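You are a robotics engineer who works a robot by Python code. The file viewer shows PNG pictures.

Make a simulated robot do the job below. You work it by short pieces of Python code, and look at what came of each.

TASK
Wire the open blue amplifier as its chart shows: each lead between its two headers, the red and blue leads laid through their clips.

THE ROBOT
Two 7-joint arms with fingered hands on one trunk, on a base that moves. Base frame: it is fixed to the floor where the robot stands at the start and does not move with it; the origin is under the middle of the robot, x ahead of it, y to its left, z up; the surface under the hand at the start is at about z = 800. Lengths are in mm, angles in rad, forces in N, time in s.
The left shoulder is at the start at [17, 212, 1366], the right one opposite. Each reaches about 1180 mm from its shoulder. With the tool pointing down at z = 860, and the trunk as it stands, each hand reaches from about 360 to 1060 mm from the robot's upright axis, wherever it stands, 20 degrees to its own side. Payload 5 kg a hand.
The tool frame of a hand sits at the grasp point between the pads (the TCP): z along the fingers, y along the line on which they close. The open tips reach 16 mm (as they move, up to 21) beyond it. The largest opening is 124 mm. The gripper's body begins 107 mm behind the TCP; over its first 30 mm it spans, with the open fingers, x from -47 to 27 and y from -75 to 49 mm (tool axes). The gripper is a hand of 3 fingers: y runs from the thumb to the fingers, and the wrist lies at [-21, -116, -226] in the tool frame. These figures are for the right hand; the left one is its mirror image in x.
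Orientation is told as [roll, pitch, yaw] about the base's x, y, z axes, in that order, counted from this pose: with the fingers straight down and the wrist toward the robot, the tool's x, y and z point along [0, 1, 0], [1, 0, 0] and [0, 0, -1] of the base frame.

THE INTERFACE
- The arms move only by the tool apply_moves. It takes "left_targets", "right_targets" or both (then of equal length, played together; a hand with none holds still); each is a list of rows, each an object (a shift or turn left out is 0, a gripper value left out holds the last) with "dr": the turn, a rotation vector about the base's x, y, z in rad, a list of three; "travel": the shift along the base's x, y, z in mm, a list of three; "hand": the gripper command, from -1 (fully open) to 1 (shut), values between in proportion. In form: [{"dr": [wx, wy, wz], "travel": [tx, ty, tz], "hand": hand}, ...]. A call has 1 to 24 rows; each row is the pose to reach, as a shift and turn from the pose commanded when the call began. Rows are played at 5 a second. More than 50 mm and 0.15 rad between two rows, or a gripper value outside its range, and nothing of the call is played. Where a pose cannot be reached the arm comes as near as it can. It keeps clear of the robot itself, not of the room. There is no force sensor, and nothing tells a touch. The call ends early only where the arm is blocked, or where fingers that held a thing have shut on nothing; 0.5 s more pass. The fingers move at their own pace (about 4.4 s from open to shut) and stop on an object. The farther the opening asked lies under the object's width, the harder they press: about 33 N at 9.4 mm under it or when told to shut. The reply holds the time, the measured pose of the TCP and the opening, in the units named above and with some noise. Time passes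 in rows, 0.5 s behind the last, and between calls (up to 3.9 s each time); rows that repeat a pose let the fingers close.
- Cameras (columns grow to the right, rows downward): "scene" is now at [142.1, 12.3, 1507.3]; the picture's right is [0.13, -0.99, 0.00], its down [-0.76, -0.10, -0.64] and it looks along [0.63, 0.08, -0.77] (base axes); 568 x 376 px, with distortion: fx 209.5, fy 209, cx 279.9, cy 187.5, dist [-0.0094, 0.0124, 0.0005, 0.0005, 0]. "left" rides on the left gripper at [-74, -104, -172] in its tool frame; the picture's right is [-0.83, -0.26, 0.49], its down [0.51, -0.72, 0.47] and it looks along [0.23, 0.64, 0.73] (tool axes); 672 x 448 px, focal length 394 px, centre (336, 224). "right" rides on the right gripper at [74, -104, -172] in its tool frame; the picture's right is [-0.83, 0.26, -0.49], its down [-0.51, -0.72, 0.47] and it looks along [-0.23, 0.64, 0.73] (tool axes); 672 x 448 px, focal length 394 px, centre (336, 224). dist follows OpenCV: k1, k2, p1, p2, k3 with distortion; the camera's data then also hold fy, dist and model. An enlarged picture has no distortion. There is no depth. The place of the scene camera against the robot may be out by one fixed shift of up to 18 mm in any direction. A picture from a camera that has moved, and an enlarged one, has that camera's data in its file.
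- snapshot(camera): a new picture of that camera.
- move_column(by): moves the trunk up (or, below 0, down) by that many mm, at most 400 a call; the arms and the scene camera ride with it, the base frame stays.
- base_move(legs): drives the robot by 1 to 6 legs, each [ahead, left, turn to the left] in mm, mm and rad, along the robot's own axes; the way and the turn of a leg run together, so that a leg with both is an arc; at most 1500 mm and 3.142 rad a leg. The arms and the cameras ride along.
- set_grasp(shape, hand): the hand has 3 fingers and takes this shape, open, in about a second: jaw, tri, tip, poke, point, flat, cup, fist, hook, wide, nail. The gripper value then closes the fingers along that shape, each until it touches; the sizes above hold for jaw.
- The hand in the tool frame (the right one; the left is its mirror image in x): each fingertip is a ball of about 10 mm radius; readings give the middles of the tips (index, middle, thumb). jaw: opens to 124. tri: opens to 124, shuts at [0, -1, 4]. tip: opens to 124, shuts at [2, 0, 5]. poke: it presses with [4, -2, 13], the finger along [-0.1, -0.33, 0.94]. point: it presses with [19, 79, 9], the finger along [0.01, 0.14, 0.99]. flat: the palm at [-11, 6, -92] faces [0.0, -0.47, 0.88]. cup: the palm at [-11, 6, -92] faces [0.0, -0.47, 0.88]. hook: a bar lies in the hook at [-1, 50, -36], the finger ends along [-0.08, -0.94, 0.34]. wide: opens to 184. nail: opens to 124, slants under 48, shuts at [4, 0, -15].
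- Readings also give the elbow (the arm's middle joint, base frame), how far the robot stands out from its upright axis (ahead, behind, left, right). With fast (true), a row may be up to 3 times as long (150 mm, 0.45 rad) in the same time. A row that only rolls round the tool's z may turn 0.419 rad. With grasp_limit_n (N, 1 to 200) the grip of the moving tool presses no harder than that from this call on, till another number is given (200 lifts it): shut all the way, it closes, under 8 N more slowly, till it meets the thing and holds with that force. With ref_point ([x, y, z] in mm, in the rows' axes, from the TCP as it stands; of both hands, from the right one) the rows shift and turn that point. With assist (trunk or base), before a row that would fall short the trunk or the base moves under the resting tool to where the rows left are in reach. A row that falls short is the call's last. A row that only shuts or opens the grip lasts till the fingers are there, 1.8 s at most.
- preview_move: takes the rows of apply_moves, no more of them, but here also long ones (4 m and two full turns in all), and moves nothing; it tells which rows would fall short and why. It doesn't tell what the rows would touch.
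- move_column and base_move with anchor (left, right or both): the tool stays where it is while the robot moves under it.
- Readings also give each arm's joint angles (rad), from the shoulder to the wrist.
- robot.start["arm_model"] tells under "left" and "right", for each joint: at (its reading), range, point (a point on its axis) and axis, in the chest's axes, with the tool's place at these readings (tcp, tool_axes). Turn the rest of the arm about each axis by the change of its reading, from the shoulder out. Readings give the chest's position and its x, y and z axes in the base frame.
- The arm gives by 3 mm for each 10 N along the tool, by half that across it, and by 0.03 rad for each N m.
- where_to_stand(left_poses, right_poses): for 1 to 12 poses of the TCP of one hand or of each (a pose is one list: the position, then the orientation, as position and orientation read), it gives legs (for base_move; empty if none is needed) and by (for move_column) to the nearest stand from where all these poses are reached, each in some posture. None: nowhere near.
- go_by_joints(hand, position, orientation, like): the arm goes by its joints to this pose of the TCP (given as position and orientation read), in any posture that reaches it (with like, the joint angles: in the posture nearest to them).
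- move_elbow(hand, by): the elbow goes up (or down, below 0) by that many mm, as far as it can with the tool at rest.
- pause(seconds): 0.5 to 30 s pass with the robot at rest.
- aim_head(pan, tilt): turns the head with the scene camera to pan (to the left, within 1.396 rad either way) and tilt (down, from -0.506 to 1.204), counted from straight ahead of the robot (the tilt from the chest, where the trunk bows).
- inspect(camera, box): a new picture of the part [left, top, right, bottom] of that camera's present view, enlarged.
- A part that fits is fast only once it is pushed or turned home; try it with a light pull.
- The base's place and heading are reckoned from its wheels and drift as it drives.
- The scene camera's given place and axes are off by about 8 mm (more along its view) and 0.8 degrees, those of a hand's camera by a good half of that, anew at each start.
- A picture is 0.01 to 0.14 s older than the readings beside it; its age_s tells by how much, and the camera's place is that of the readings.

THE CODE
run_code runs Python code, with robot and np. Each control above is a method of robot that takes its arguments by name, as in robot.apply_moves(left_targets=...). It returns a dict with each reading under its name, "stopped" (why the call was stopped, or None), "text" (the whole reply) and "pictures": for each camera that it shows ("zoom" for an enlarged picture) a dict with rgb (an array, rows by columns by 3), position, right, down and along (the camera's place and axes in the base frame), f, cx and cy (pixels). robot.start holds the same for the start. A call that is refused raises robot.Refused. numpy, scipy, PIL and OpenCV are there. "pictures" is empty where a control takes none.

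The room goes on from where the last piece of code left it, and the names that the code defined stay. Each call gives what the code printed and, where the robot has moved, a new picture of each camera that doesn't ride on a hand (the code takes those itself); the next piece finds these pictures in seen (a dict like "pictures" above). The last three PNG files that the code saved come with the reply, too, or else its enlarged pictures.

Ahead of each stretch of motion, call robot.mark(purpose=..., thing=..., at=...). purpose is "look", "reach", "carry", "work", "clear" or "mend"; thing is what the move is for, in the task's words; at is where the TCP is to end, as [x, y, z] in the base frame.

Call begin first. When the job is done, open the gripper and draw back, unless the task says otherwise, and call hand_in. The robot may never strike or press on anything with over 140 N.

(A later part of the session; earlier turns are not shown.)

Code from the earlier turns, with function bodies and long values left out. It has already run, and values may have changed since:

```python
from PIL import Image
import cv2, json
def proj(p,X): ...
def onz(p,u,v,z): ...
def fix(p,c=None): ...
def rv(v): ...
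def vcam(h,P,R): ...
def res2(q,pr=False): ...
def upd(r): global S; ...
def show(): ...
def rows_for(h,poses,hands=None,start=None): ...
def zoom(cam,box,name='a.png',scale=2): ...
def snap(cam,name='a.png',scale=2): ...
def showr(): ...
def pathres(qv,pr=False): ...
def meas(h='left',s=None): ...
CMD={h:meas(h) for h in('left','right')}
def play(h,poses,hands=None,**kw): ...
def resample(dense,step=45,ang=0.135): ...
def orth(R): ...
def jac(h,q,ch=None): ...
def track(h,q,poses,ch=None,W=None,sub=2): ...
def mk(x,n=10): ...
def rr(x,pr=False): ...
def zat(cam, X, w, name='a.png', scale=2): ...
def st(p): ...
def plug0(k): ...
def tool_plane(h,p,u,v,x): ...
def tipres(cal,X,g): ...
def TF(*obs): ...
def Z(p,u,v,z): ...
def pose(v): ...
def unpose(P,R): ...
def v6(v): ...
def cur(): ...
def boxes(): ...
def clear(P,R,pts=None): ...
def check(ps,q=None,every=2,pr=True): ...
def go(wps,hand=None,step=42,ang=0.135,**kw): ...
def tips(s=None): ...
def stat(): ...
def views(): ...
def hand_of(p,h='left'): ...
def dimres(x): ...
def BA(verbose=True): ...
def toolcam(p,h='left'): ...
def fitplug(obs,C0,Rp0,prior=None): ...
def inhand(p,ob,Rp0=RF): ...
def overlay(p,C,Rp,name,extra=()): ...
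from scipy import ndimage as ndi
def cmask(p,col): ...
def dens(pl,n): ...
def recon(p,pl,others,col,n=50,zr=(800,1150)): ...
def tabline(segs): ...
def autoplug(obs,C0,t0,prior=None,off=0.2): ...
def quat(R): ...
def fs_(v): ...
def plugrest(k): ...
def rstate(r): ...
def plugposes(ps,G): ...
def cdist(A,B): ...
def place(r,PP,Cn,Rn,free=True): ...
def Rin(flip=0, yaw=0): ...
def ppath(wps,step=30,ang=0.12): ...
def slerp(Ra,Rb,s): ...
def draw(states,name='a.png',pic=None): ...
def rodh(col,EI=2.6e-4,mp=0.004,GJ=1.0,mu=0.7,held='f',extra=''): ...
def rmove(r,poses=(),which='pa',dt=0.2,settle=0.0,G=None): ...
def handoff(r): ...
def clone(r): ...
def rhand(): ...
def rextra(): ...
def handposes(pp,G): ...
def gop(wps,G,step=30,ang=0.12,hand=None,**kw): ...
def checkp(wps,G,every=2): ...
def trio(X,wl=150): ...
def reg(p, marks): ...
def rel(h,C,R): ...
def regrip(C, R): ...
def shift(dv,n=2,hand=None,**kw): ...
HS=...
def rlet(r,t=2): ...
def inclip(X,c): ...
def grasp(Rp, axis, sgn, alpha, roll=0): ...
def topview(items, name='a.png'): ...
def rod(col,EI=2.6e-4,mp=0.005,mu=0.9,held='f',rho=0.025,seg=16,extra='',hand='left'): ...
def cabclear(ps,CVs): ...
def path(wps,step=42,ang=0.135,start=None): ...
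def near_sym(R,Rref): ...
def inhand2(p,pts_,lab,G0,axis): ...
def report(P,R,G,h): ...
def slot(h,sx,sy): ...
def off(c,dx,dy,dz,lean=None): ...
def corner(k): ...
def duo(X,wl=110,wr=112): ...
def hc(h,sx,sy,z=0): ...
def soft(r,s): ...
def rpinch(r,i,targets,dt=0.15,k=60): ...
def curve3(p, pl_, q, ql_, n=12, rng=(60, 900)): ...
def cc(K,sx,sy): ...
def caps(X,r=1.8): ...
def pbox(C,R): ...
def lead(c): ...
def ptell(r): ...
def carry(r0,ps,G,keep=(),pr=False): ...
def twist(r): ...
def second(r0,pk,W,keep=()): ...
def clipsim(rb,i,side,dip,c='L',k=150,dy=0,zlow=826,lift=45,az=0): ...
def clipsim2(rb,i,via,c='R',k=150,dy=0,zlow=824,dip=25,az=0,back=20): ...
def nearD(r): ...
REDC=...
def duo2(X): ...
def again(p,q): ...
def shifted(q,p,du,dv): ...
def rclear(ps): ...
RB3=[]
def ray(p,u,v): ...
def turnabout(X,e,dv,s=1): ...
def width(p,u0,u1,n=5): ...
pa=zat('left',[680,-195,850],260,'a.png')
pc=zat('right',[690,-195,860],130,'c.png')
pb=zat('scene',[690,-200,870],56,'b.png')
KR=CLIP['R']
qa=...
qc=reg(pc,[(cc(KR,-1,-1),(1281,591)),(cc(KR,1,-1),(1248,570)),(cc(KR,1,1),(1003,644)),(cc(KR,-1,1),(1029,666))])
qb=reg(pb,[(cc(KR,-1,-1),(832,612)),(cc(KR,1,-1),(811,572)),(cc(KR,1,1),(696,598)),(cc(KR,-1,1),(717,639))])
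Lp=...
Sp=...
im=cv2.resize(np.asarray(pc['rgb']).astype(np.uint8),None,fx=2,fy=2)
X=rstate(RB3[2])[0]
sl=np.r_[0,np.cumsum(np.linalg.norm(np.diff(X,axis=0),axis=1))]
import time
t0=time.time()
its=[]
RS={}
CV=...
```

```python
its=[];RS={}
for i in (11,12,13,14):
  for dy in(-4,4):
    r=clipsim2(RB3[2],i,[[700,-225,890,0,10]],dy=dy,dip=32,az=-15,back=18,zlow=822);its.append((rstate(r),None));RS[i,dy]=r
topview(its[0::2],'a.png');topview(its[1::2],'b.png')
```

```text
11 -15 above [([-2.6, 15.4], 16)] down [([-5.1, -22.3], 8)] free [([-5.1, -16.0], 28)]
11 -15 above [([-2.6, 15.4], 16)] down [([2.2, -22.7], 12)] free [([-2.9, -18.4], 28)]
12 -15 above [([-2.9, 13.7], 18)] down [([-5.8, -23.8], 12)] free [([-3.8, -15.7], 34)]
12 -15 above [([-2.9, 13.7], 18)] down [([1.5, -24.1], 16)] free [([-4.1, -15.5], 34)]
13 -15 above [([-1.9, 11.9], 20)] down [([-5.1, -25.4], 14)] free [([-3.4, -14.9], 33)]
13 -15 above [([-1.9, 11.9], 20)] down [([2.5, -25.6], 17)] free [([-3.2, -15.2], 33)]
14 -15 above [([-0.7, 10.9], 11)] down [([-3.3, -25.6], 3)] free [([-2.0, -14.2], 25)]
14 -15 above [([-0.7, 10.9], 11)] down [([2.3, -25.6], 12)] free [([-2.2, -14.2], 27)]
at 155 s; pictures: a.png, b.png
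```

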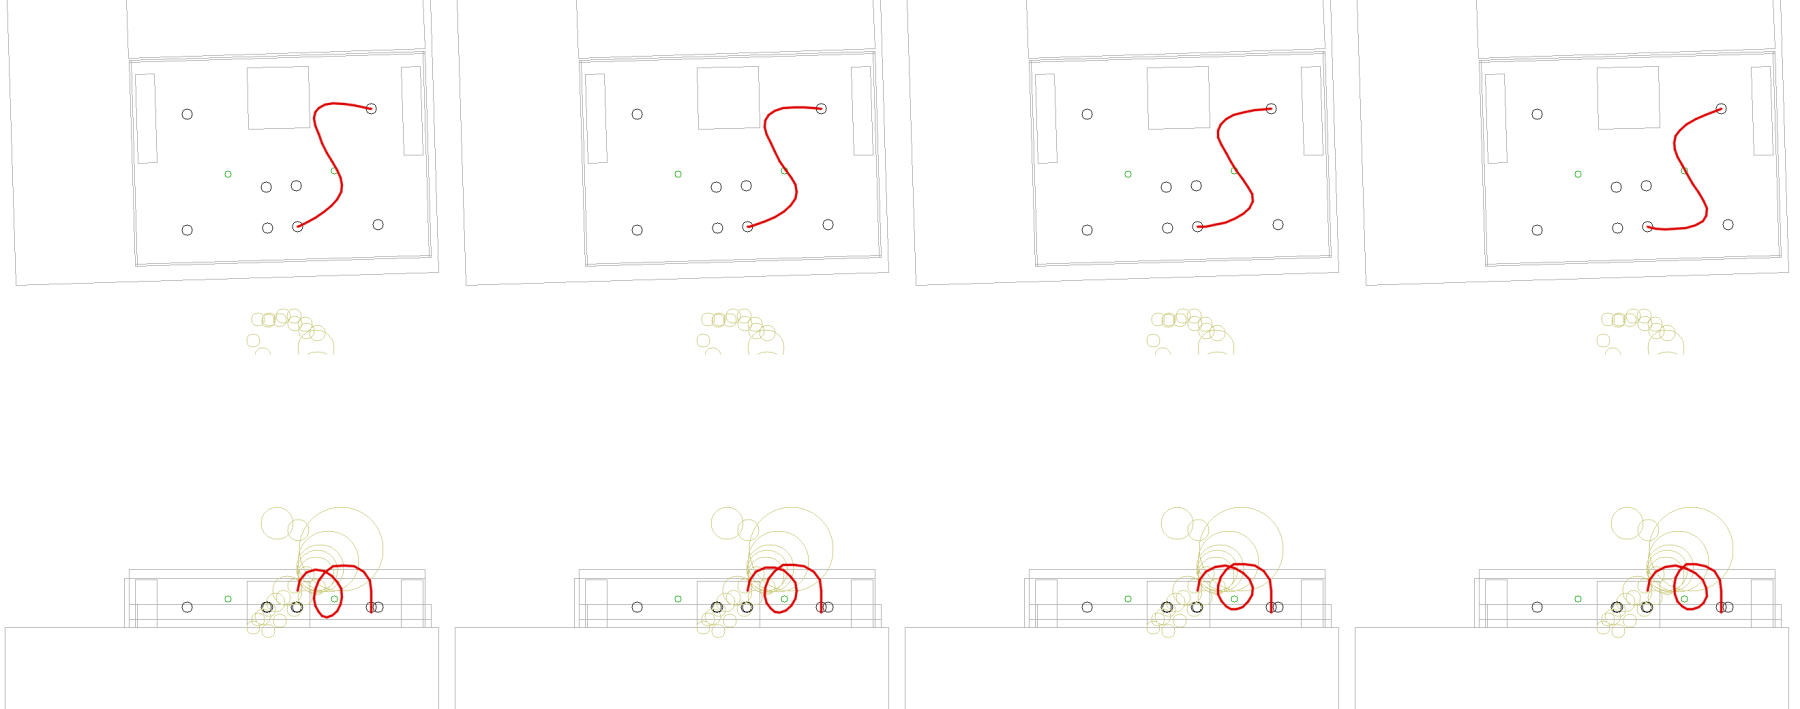

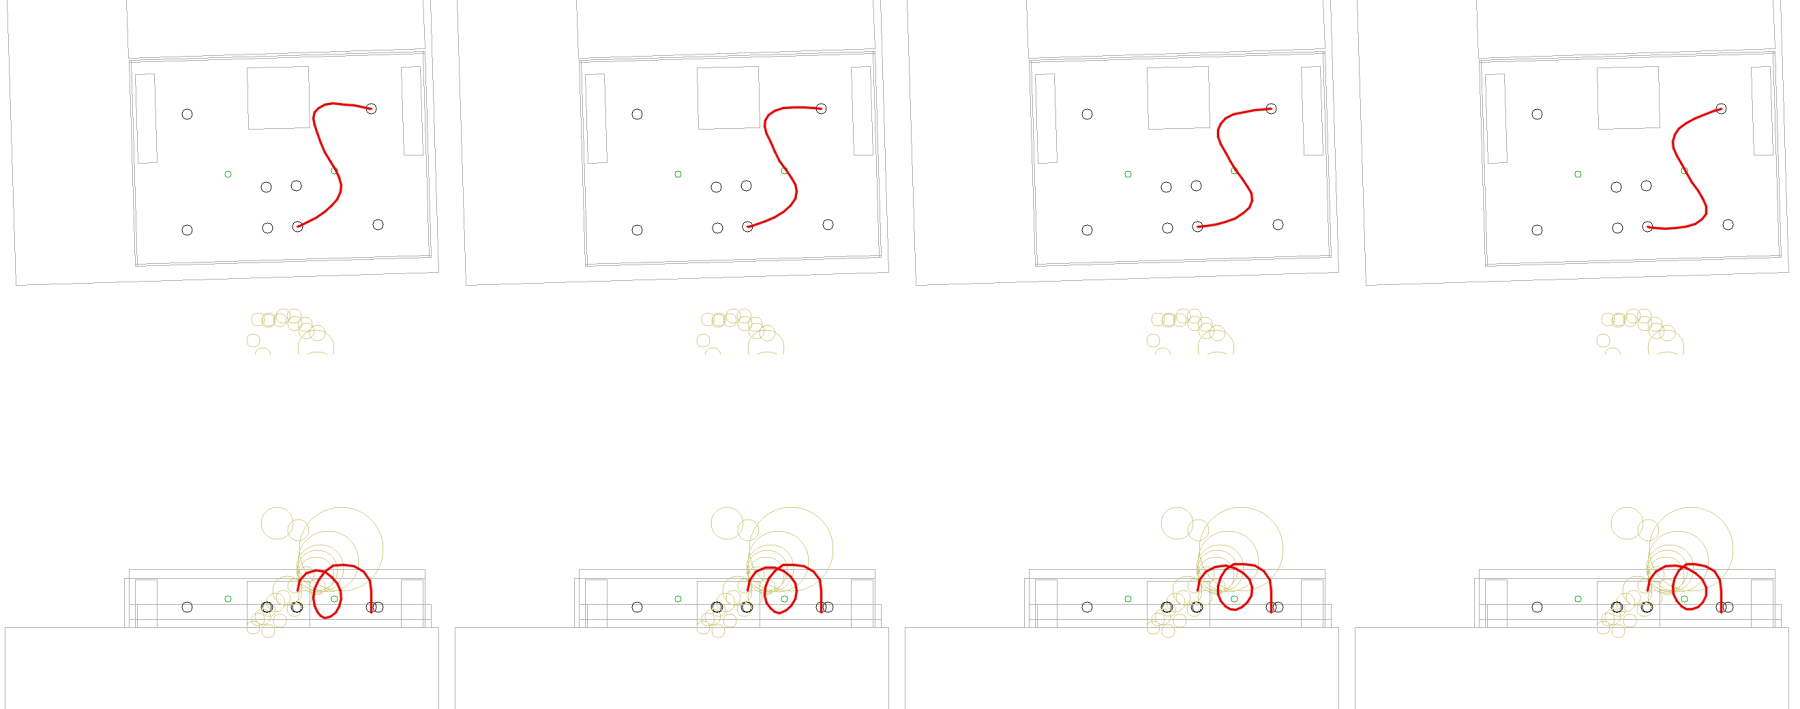

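```python
XB=rstate(clipsim2(RB3[2],11,[[700,-225,890,0,10]],dy=-4,dip=15,back=22))[0];print(XB.round())
W=[[716,-191.5,890,-93,-21],[708.5,-191.5,863.7,-92,-24]]
ps=path(W,step=16);print(len(ps));check(ps,every=1);print(cabclear(ps,[XB[15:]]),cabclear(ps,[CV]),cabclear(ps,[REDC]))
print(len(HS));print(HS.round())
```

```text
11 0 above [([-5.2, 21.7], 17)] down [([-1.2, -5.3], -5)] free [([36.8, 44.2], -3)]
[[ 567. -177.  854.]
 [ 570. -177.  869.]
 [ 579. -180.  882.]
 [ 592. -184.  890.]
 [ 606. -188.  893.]
 [ 622. -191.  892.]
 [ 637. -193.  888.]
 [ 652. -194.  884.]
 [ 666. -194.  877.]
 [ 680. -194.  869.]
 [ 693. -194.  860.]
 [ 707. -194.  853.]
 [ 722. -194.  848.]
 [ 737. -195.  848.]
 [ 752. -197.  852.]
 [ 767. -201.  857.]
 [ 779. -208.  865.]
 [ 787. -217.  875.]
 [ 790. -228.  885.]
 [ 789. -241.  893.]
 [ 783. -255.  898.]
 [ 770. -264.  898.]
 [ 759. -274.  893.]
 [ 749. -281.  883.]
 [ 742. -284.  869.]
 [ 740. -284.  853.]]
5
0 [ 726 -189  916  -94  -15    0] [ 1.43  0.02 -1.59  1.07  1.93 -1.02 -0.71] [ 578  285 1218] err 0.0 [(39, 'trafo', 5), (82, 'wallB', 5)]
1 [ 721 -191  903  -94  -18    0] [ 1.41 -0.   -1.59  1.01  1.96 -1.05 -0.73] [ 574  274 1207] err 0.0 [(26, 'trafo', 5), (72, 'chart', 18)]
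2 [ 716 -191  890  -93  -21    0] [ 1.39 -0.02 -1.58  0.97  1.99 -1.07 -0.74] [ 570  267 1197] err 0.0 [(13, 'trafo', 5), (61, 'chart', 18)]
3 [ 712 -191  877  -92  -23    0] [ 1.36 -0.03 -1.58  0.93  2.   -1.09 -0.75] [ 565  261 1188] err 0.0 [(0, 'trafo', 5), (52, 'chart', 18)]
4 [ 708 -192  864  -92  -24    0] [ 1.35 -0.04 -1.58  0.9   2.01 -1.09 -0.76] [ 561  256 1180] err 0.0 [(-8, 'trafo', 5), (42, 'floor', 5)]
[(60, 12), (50, 12), (43, 12), (39, 12), (38, 12)] [(41, 0), (30, 5), (18, 5), (9, 5), (5, 5)] [(146, 6), (139, 5), (131, 5), (123, 5), (117, 5)]
21
[[  -1.   19.    4.   10.]
 [  -2.   27.  -11.   10.]
 [  -4.   38.  -39.   11.]
 [  -6.   38.  -65.   11.]
 [  -8.   38.  -92.   12.]
 [   0.  -19.    4.   10.]
 [   0.  -32.  -20.   12.]
 [   0.  -45.  -58.   14.]
 [   0.  -40.  -85.   22.]
 [  13.   -3.  -68.   10.]
 [  14.   -6.  -50.   10.]
 [  15.   12.  -44.   10.]
 [  15.   29.  -40.   11.]
 [  16.   38.  -92.   12.]
 [   5.   20. -110.   25.]
 [   5.  -10. -130.   28.]
 [  10.  -45. -150.   33.]
 [  15.  -75. -180.   40.]
 [  21. -116. -226.   55.]
 [ -74. -104. -172.   24.]
 [ -45. -104. -190.   16.]]
at 155 s; pictures: none, as the robot has not moved
```

```python
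robot.mark(purpose='reach',thing='blue lead',at=[707,-192,868])
go([[710,-191,882,-92,-22]],hand=0.64,step=20)
pa2=zat('left',[680,-200,850],290,'a.png');pc2=zat('right',[690,-195,865],130,'c.png');pb2=zat('scene',[690,-200,870],56,'b.png');print(tips().round(1))
```

```text
t 156.6 None cmd [ 710. -191.  882.  -92.  -22.    0.] meas [ 710.69 -191.11  883.8   -92.29  -21.94   -0.12] w 21.4 tips [[-1.9, 21.2, 5.2], [11.8, -3.4, -57.4], [-0.1, -22.2, 4.2]] q [1.381, -0.016, -1.588, 0.972, 1.995, -1.063, -0.73] elb [570.3, 266.8, 1189.4]
[[ 708.8 -212.2  883.5]
 [ 745.8 -189.   936.4]
 [ 712.5 -169.   883.7]]
at 157 s; pictures: scene, a.png, c.png, b.png
```

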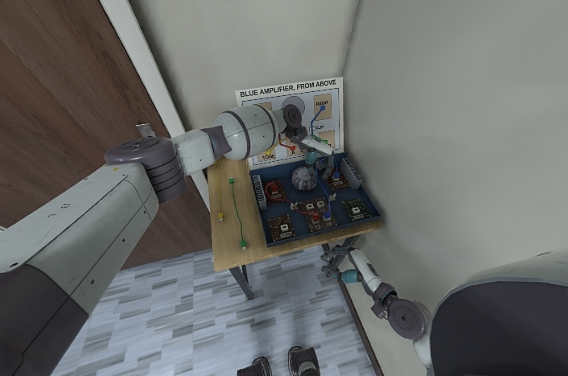

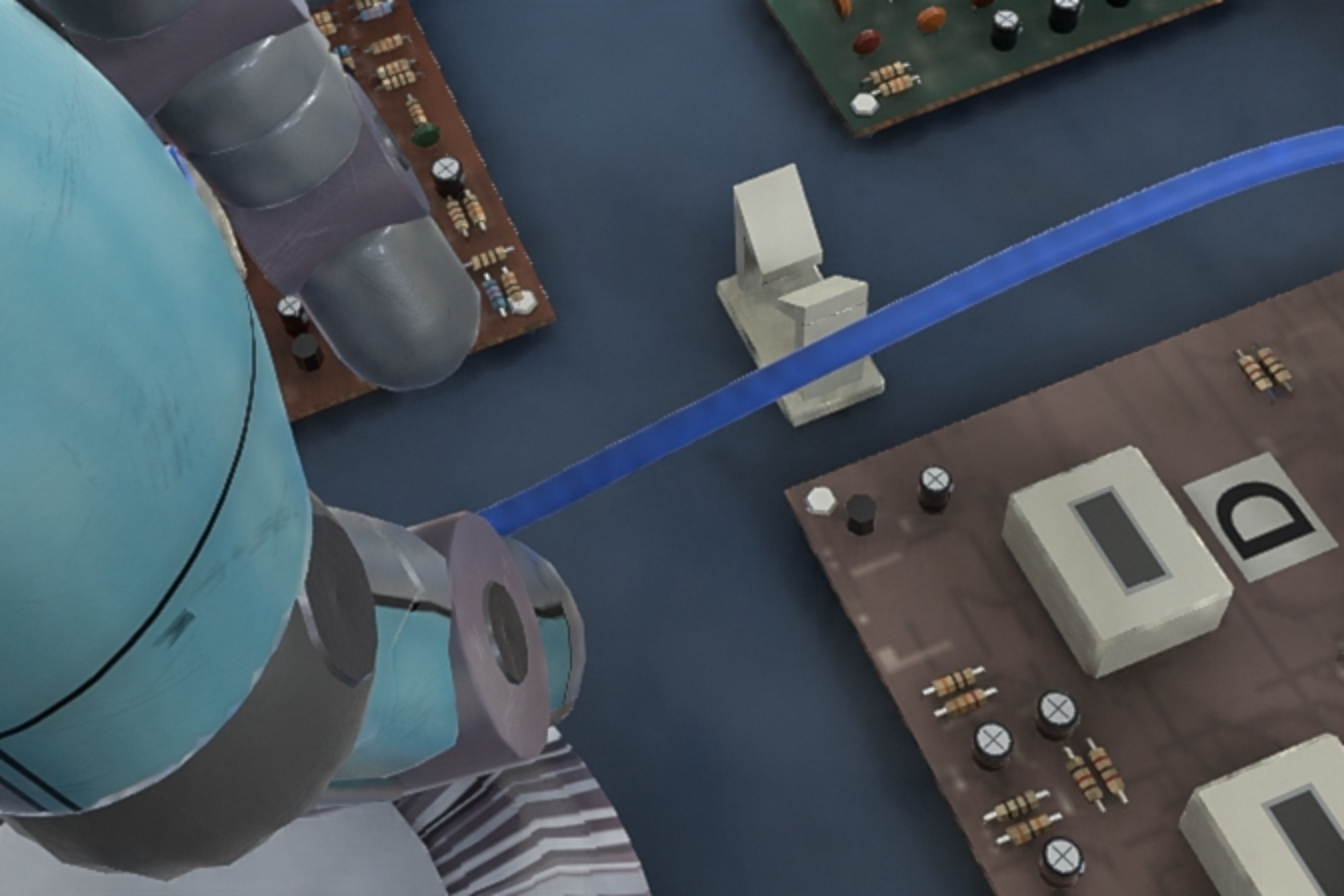

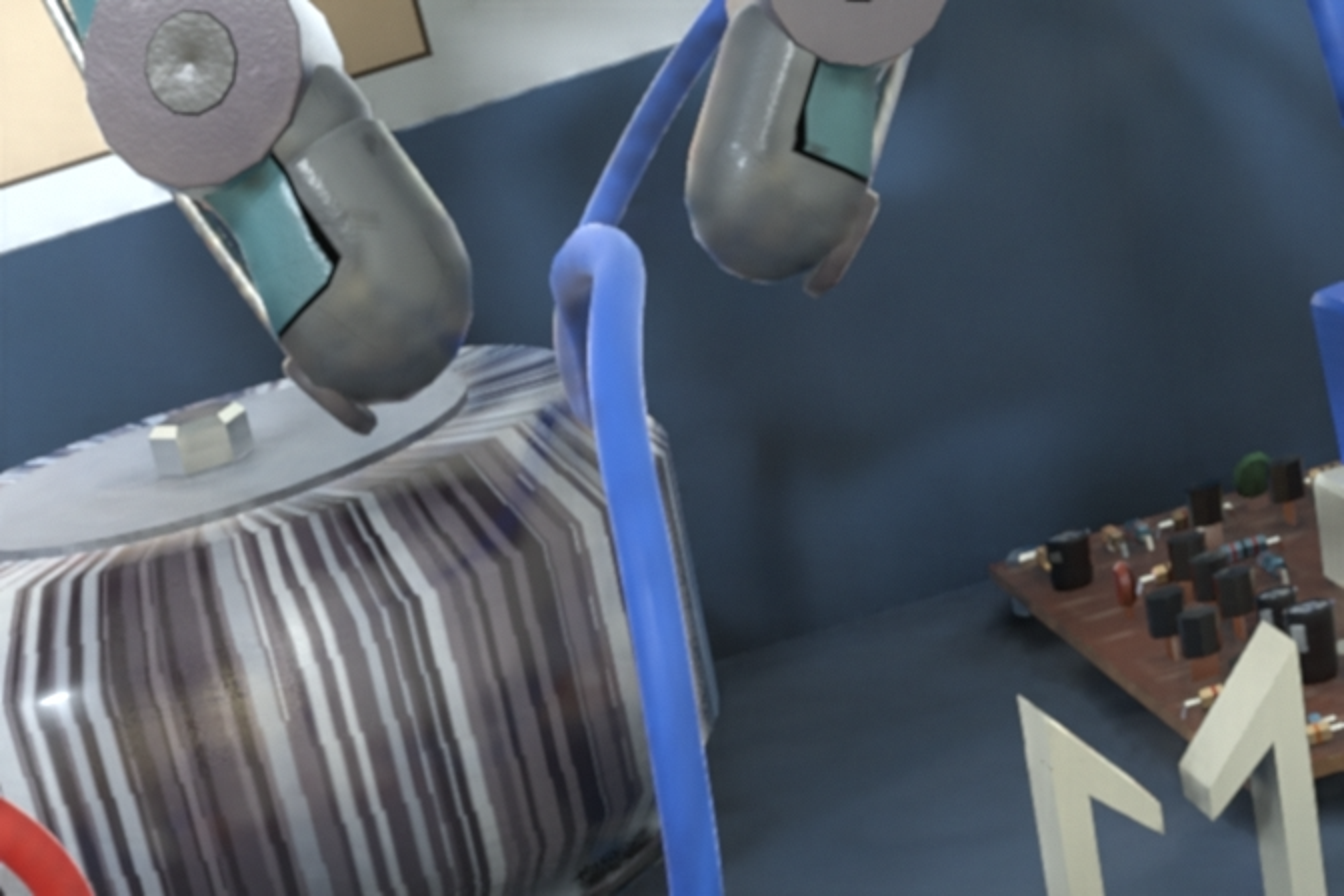

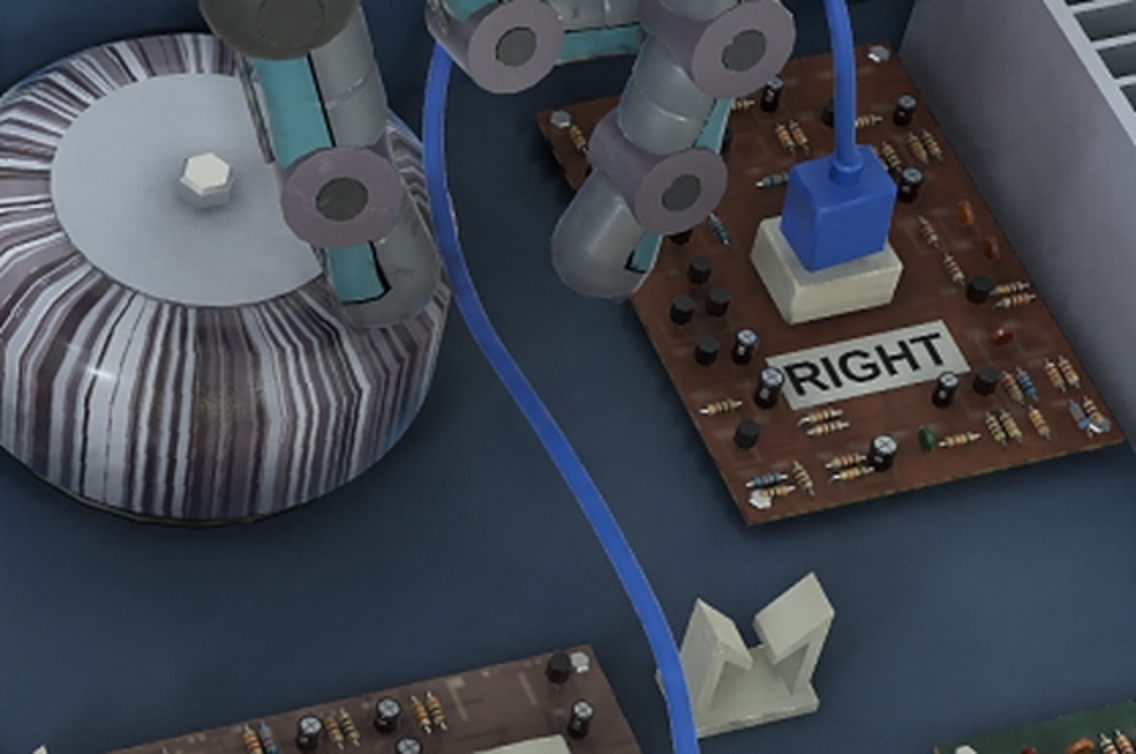

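```python
qa2=reg(pa2,[(slot('hD',-1,-1),(1115,486)),(slot('hD',-1,1),(1171,576)),(slot('hD',1,-1),(1070,502)),(slot('hD',1,1),(1127,594)),(cc(KR,-1,-1),(795,164)),(cc(KR,1,-1),(734,187)),(cc(KR,-1,1),(867,283)),(cc(KR,1,1),(805,308))])
Lp2=[(500,520),(600,472),(700,421),(800,368),(900,320),(1000,273),(1100,228),(1200,186),(1300,153)]
def refine(p,poly,ch=2,half=14):
    im=np.asarray(p['rgb']).astype(float);sc=im[:,:,2]-im[:,:,0] if ch==2 else (im[:,:,0]-im[:,:,1] if ch==0 else im[:,:,1]-im[:,:,0])
    P=np.array(poly,float)/2;T=np.gradient(P,axis=0);out=[];s=np.arange(-half,half,.1)
    for c,t in zip(P,T):
        t=t/np.linalg.norm(t);nn=np.array([-t[1],t[0]])
        pr_=np.mean([ndi.map_coordinates(sc,[(c+j*t)[1]+s*nn[1]-.5,(c+j*t)[0]+s*nn[0]-.5],order=1) for j in range(-3,4)],0)
        g=ndi.gaussian_filter1d(pr_,5,order=1);out.append(np.r_[(c+(s[g.argmax()]+s[g.argmin()])/2*nn)*2,abs(s[g.argmax()]-s[g.argmin()])*2])
    return np.array(out)
A2=refine(pa2,Lp2);A1=refine(pa,Lp[1:]);B1=refine(pb,Sp[1:-1],half=10);print(A2.round(1),A1.round(1))
print(curve3(qa2,A2[:,:2],qa,A1[:,:2],9).round(1));print(curve3(qa2,A2[:,:2],qb,B1[:,:2],9).round(1));print(qa['position'],qa2['position'])
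```

```text
left reg [-1.03  0.83  0.09 -0.58 -0.92  0.78] res [-1.35  0.13  0.45  0.1  -0.36  0.7   0.21  0.12 -0.12 -0.08  0.38 -0.44
  0.47  0.12 -0.1  -0.37]
[[ 500.1  520.2   32. ]
 [ 599.5  470.9   33.2]
 [ 699.4  419.8   33.6]
 [ 800.1  368.2   34. ]
 [ 900.1  320.2   35.2]
 [ 999.8  272.6   35.2]
 [1100.   228.1   35.4]
 [1200.3  186.7   34.8]
 [1300.2  153.7   34.6]] [[ 369.8  591.5   31.8]
 [ 430.   563.9   31. ]
 [ 490.4  529.7   31.2]
 [ 559.7  483.5   32.4]
 [ 639.2  428.8   33. ]
 [ 718.7  375.1   34.2]
 [ 799.9  321.9   34.2]
 [ 901.2  255.8   35. ]
 [1001.1  192.9   35.2]
 [1100.4  133.7   35.6]
 [1200.3   81.6   35. ]
 [1300.4   43.1   34.8]]
[[ 706.6 -191.8  862.     0.1]
 [ 693.4 -190.7  867.6    0.2]
 [ 680.6 -190.3  872.     0.3]
 [ 669.4 -187.1  881.7    0.1]
 [ 657.3 -186.7  885.1    0.3]
 [ 645.7 -185.9  889.4    0.3]
 [ 634.2 -185.2  892.7    0.1]
 [ 622.5 -184.5  895.2    0.3]
 [ 610.3 -183.9  895.9    0.3]]
[[ 703.  -234.   779.7    0.1]
 [ 687.  -221.2  809.     0.2]
 [ 685.8 -174.8  901.2    0. ]
 [ 677.7 -168.8  915.4    0. ]
 [ 661.  -180.3  896.8    0. ]
 [ 653.6 -174.6  909.6    0.1]
 [ 650.2 -165.6  927.3    0. ]
 [ 623.3 -183.7  896.6    0.2]
 [ 610.3 -183.8  896.1    0.3]]
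[ 704.13  -78.12 1111.55] [ 715.42  -85.94 1068.52]
at 157 s; pictures: none, as the robot has not moved
```

```python
go([[705,-193,862,-92,-24]],hand=0.76,step=11)
pa3=zat('left',[690,-200,855],200,'a.png');pc3=zat('right',[690,-195,865],130,'c.png');pb3=zat('scene',[700,-195,865],40,'b.png');print(tips().round(1))
```

```text
t 157.7 None cmd [ 705. -193.  862.  -92.  -24.    0.] meas [ 704.24 -194.51  864.11  -92.29  -24.24   -0.25] w 12.0 tips [[-1.9, 17.2, 4.8], [12.7, -4.0, -57.1], [-0.5, -17.0, 4.5]] q [1.346, -0.042, -1.574, 0.908, 2.007, -1.089, -0.761] elb [560.2, 255.8, 1179.5]
[[ 702.6 -211.7  864.3]
 [ 742.2 -191.8  914.6]
 [ 705.3 -177.5  863.8]]
at 158 s; pictures: scene, a.png, c.png, b.png
```

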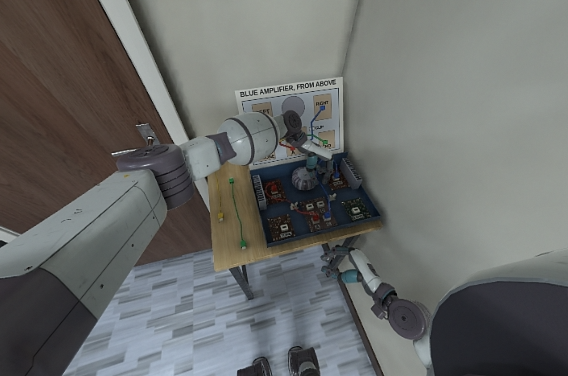

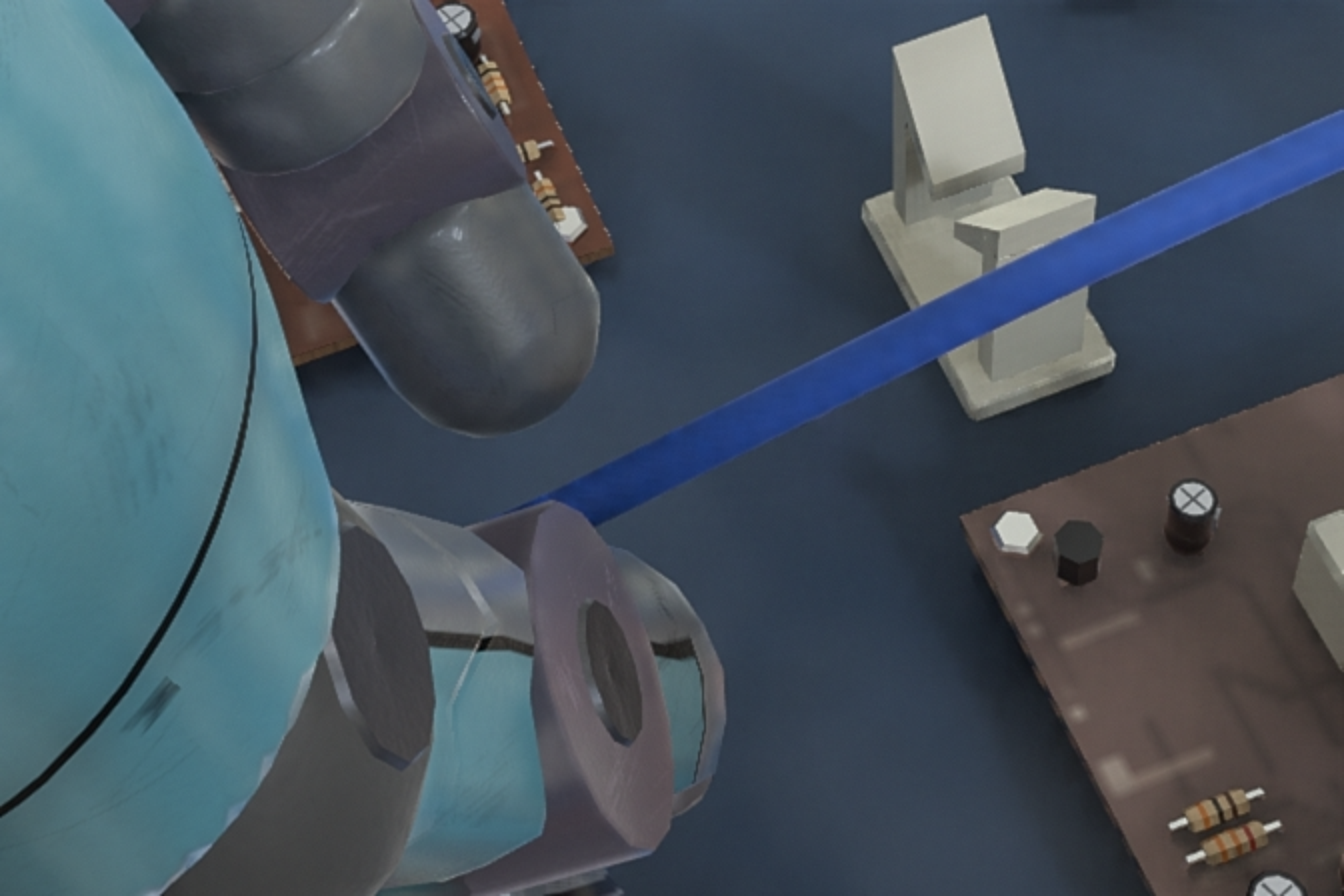

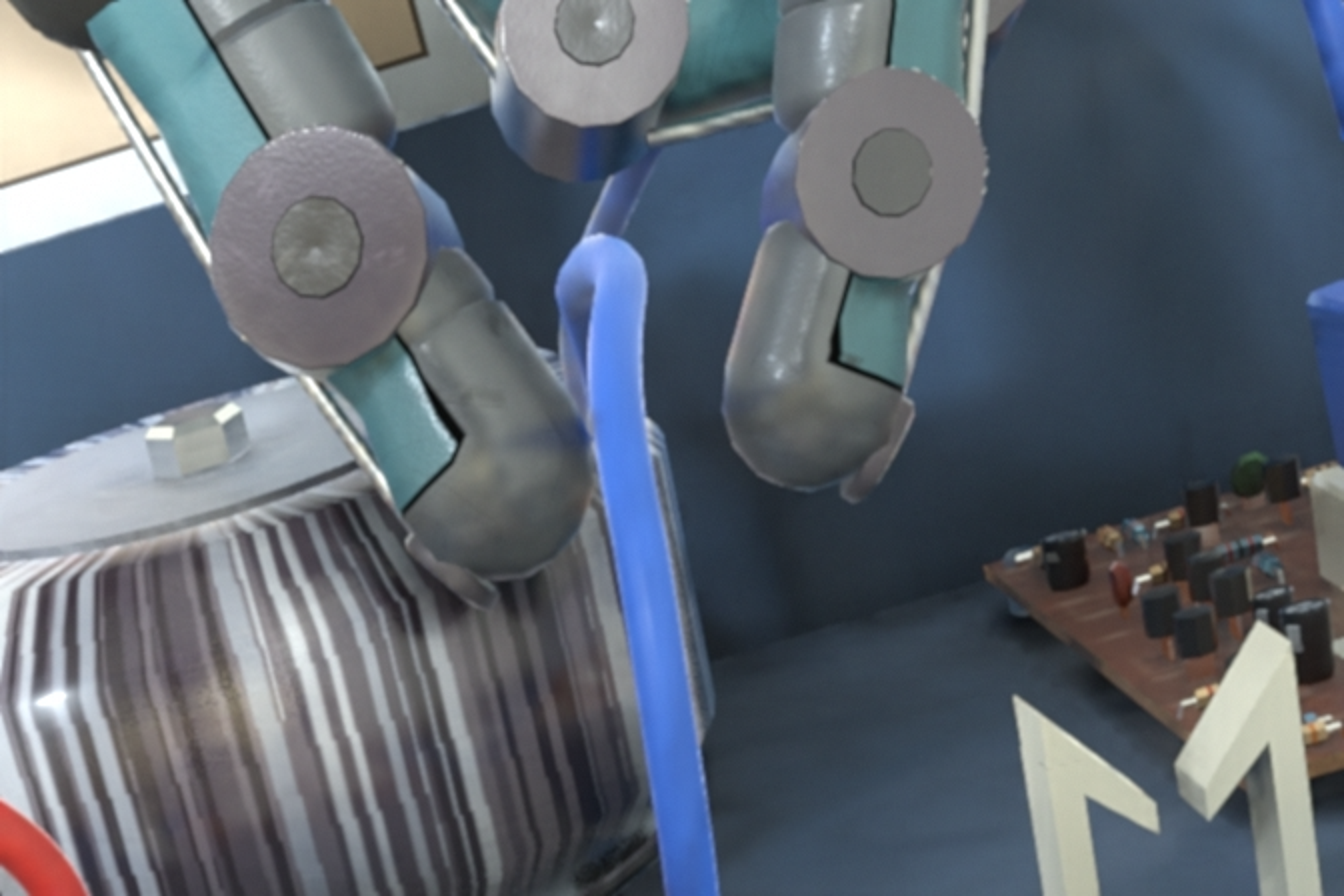

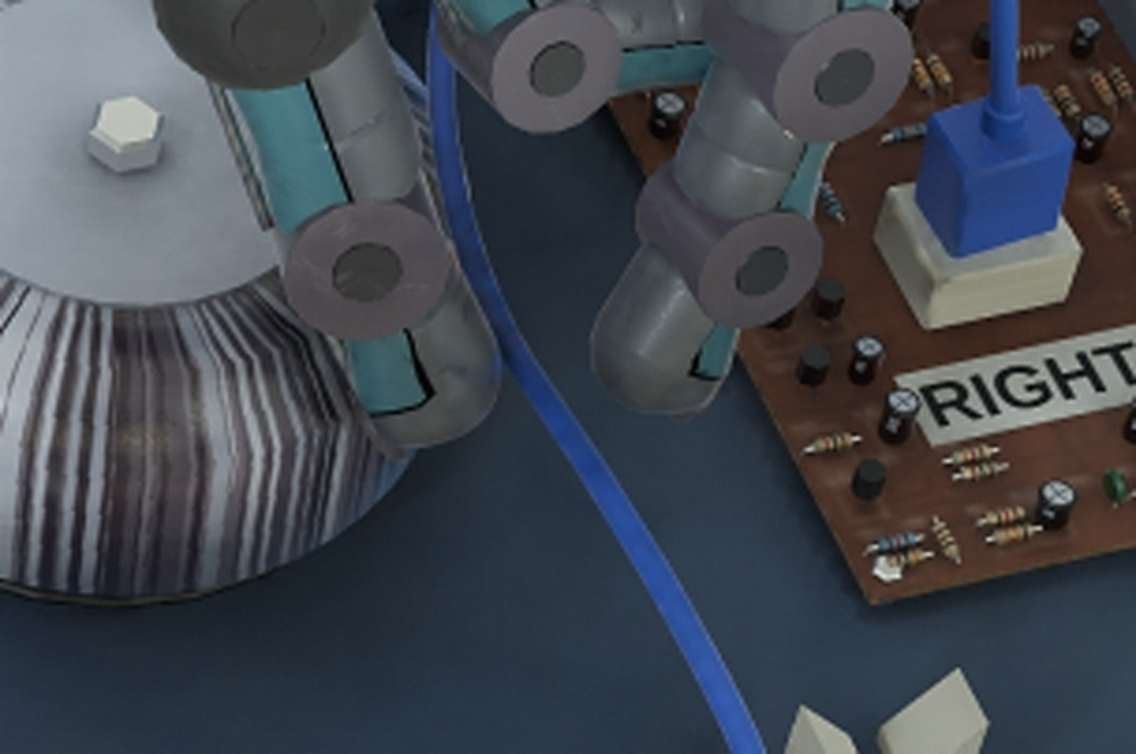

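```python
T=tips();M=(T[0]+T[2])/2
pa4=zat('left',M,112,'a.png');pb4=zat('scene',M,24,'b.png');pc4=zat('right',M,70,'c.png')
for p in(pa4,pb4,pc4): print(p['cam'],(proj(fix(p),T[0])*2).round(),(proj(fix(p),T[2])*2).round(),p['f']*2/np.linalg.norm(M-p['position']))
```

```text
left [581. 118.] [748. 776.] 21.680399984926883
scene [709. 355.] [443. 389.] 7.952965312627147
right [958. 354.] [363. 528.] 16.490647846291125
at 158 s; pictures: a.png, b.png, c.png
```

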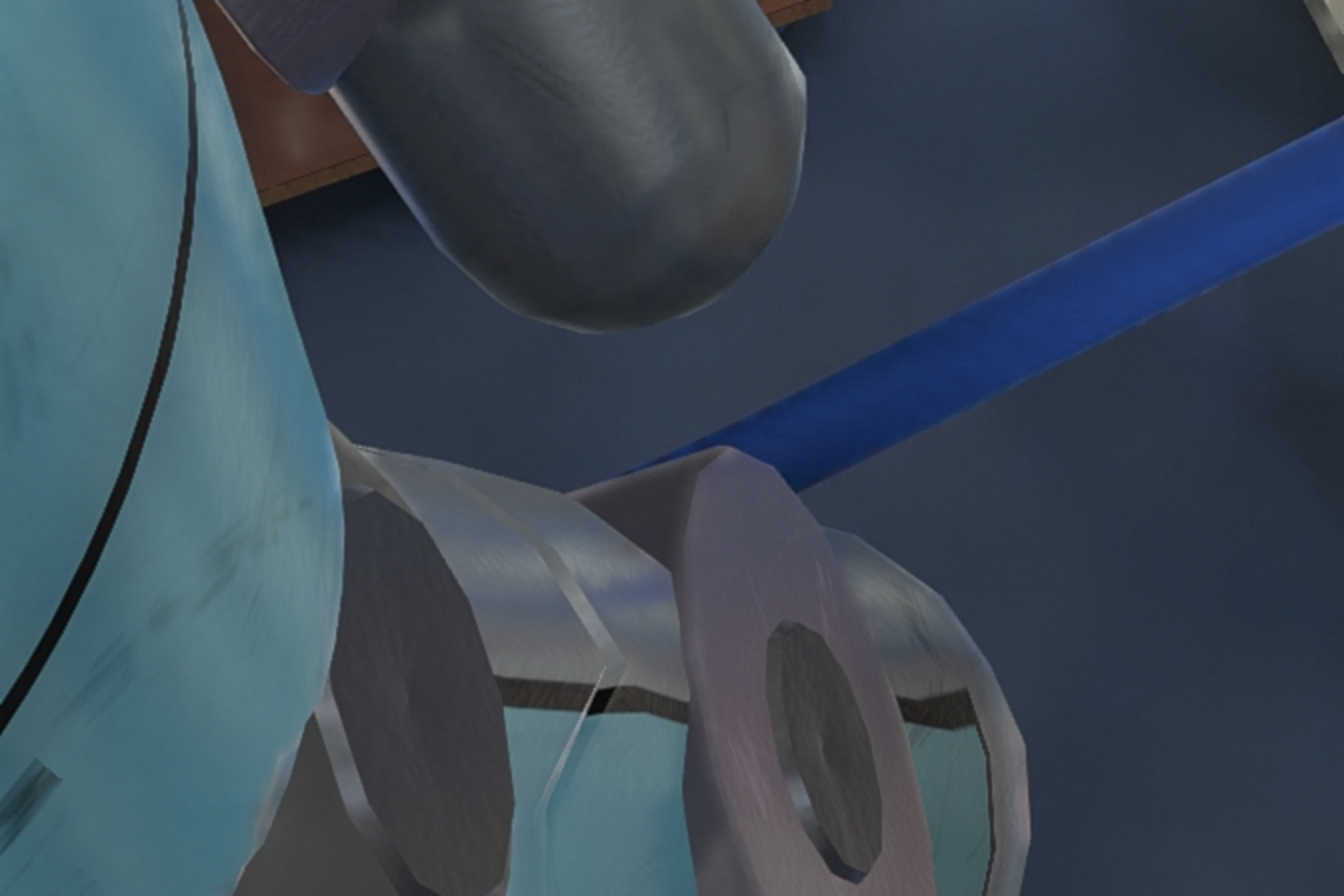

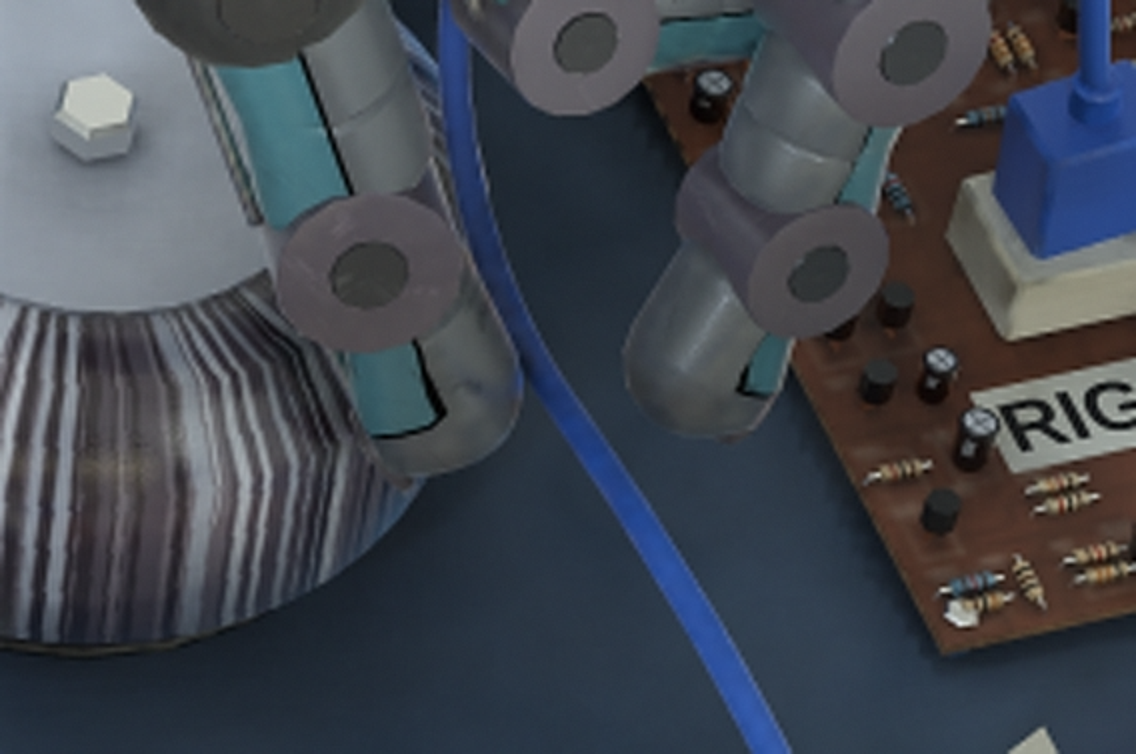

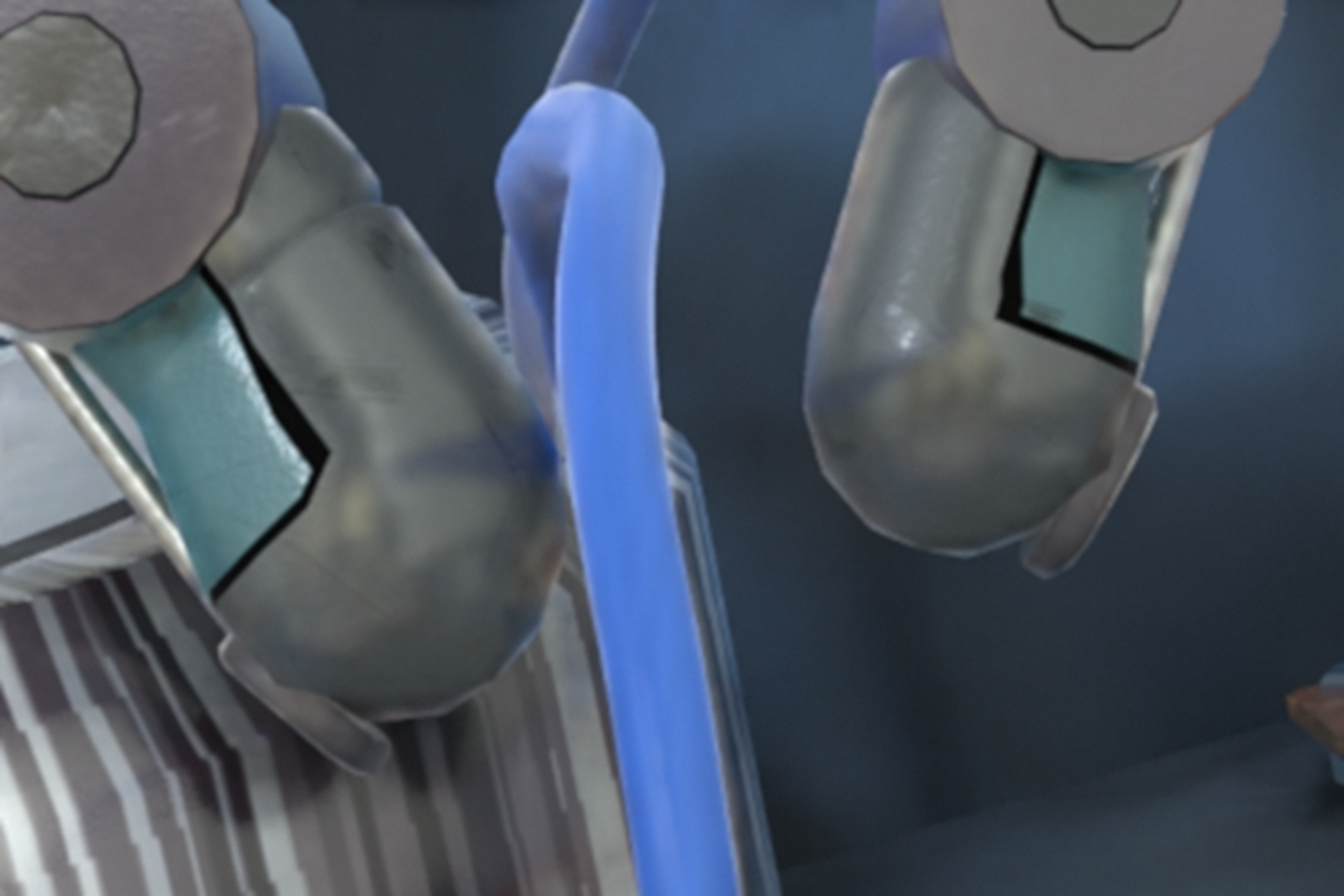

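```python
P,R=CMD['left'];dv=np.array([0,2.0,3.2])
play('left',[(P+dv,R),(P+dv,R)],[0.76,1]);stat();print(tips().round(1))
T=tips();M=(T[0]+T[2])/2
pa4=zat('left',M,150,'a.png');pb4=zat('scene',M,30,'b.png');pc4=zat('right',M,70,'c.png')
```

```text
t 159.6 None cmd [ 705.  -191.   865.2  -92.   -24.     0. ] meas [ 705.04 -191.51  866.21  -92.29  -24.24   -0.25] w 0.0 tips [[-3.8, 4.8, 4.9], [13.4, -5.4, -65.0], [1.0, -7.0, 3.3]] q [1.347, -0.035, -1.574, 0.922, 2.005, -1.089, -0.754] elb [560.2, 260.1, 1176.6]
[[ 702.1 -196.2  867. ]
 [ 746.9 -187.5  923.6]
 [ 707.6 -184.6  866.5]]
at 160 s; pictures: scene, a.png, b.png, c.png
```

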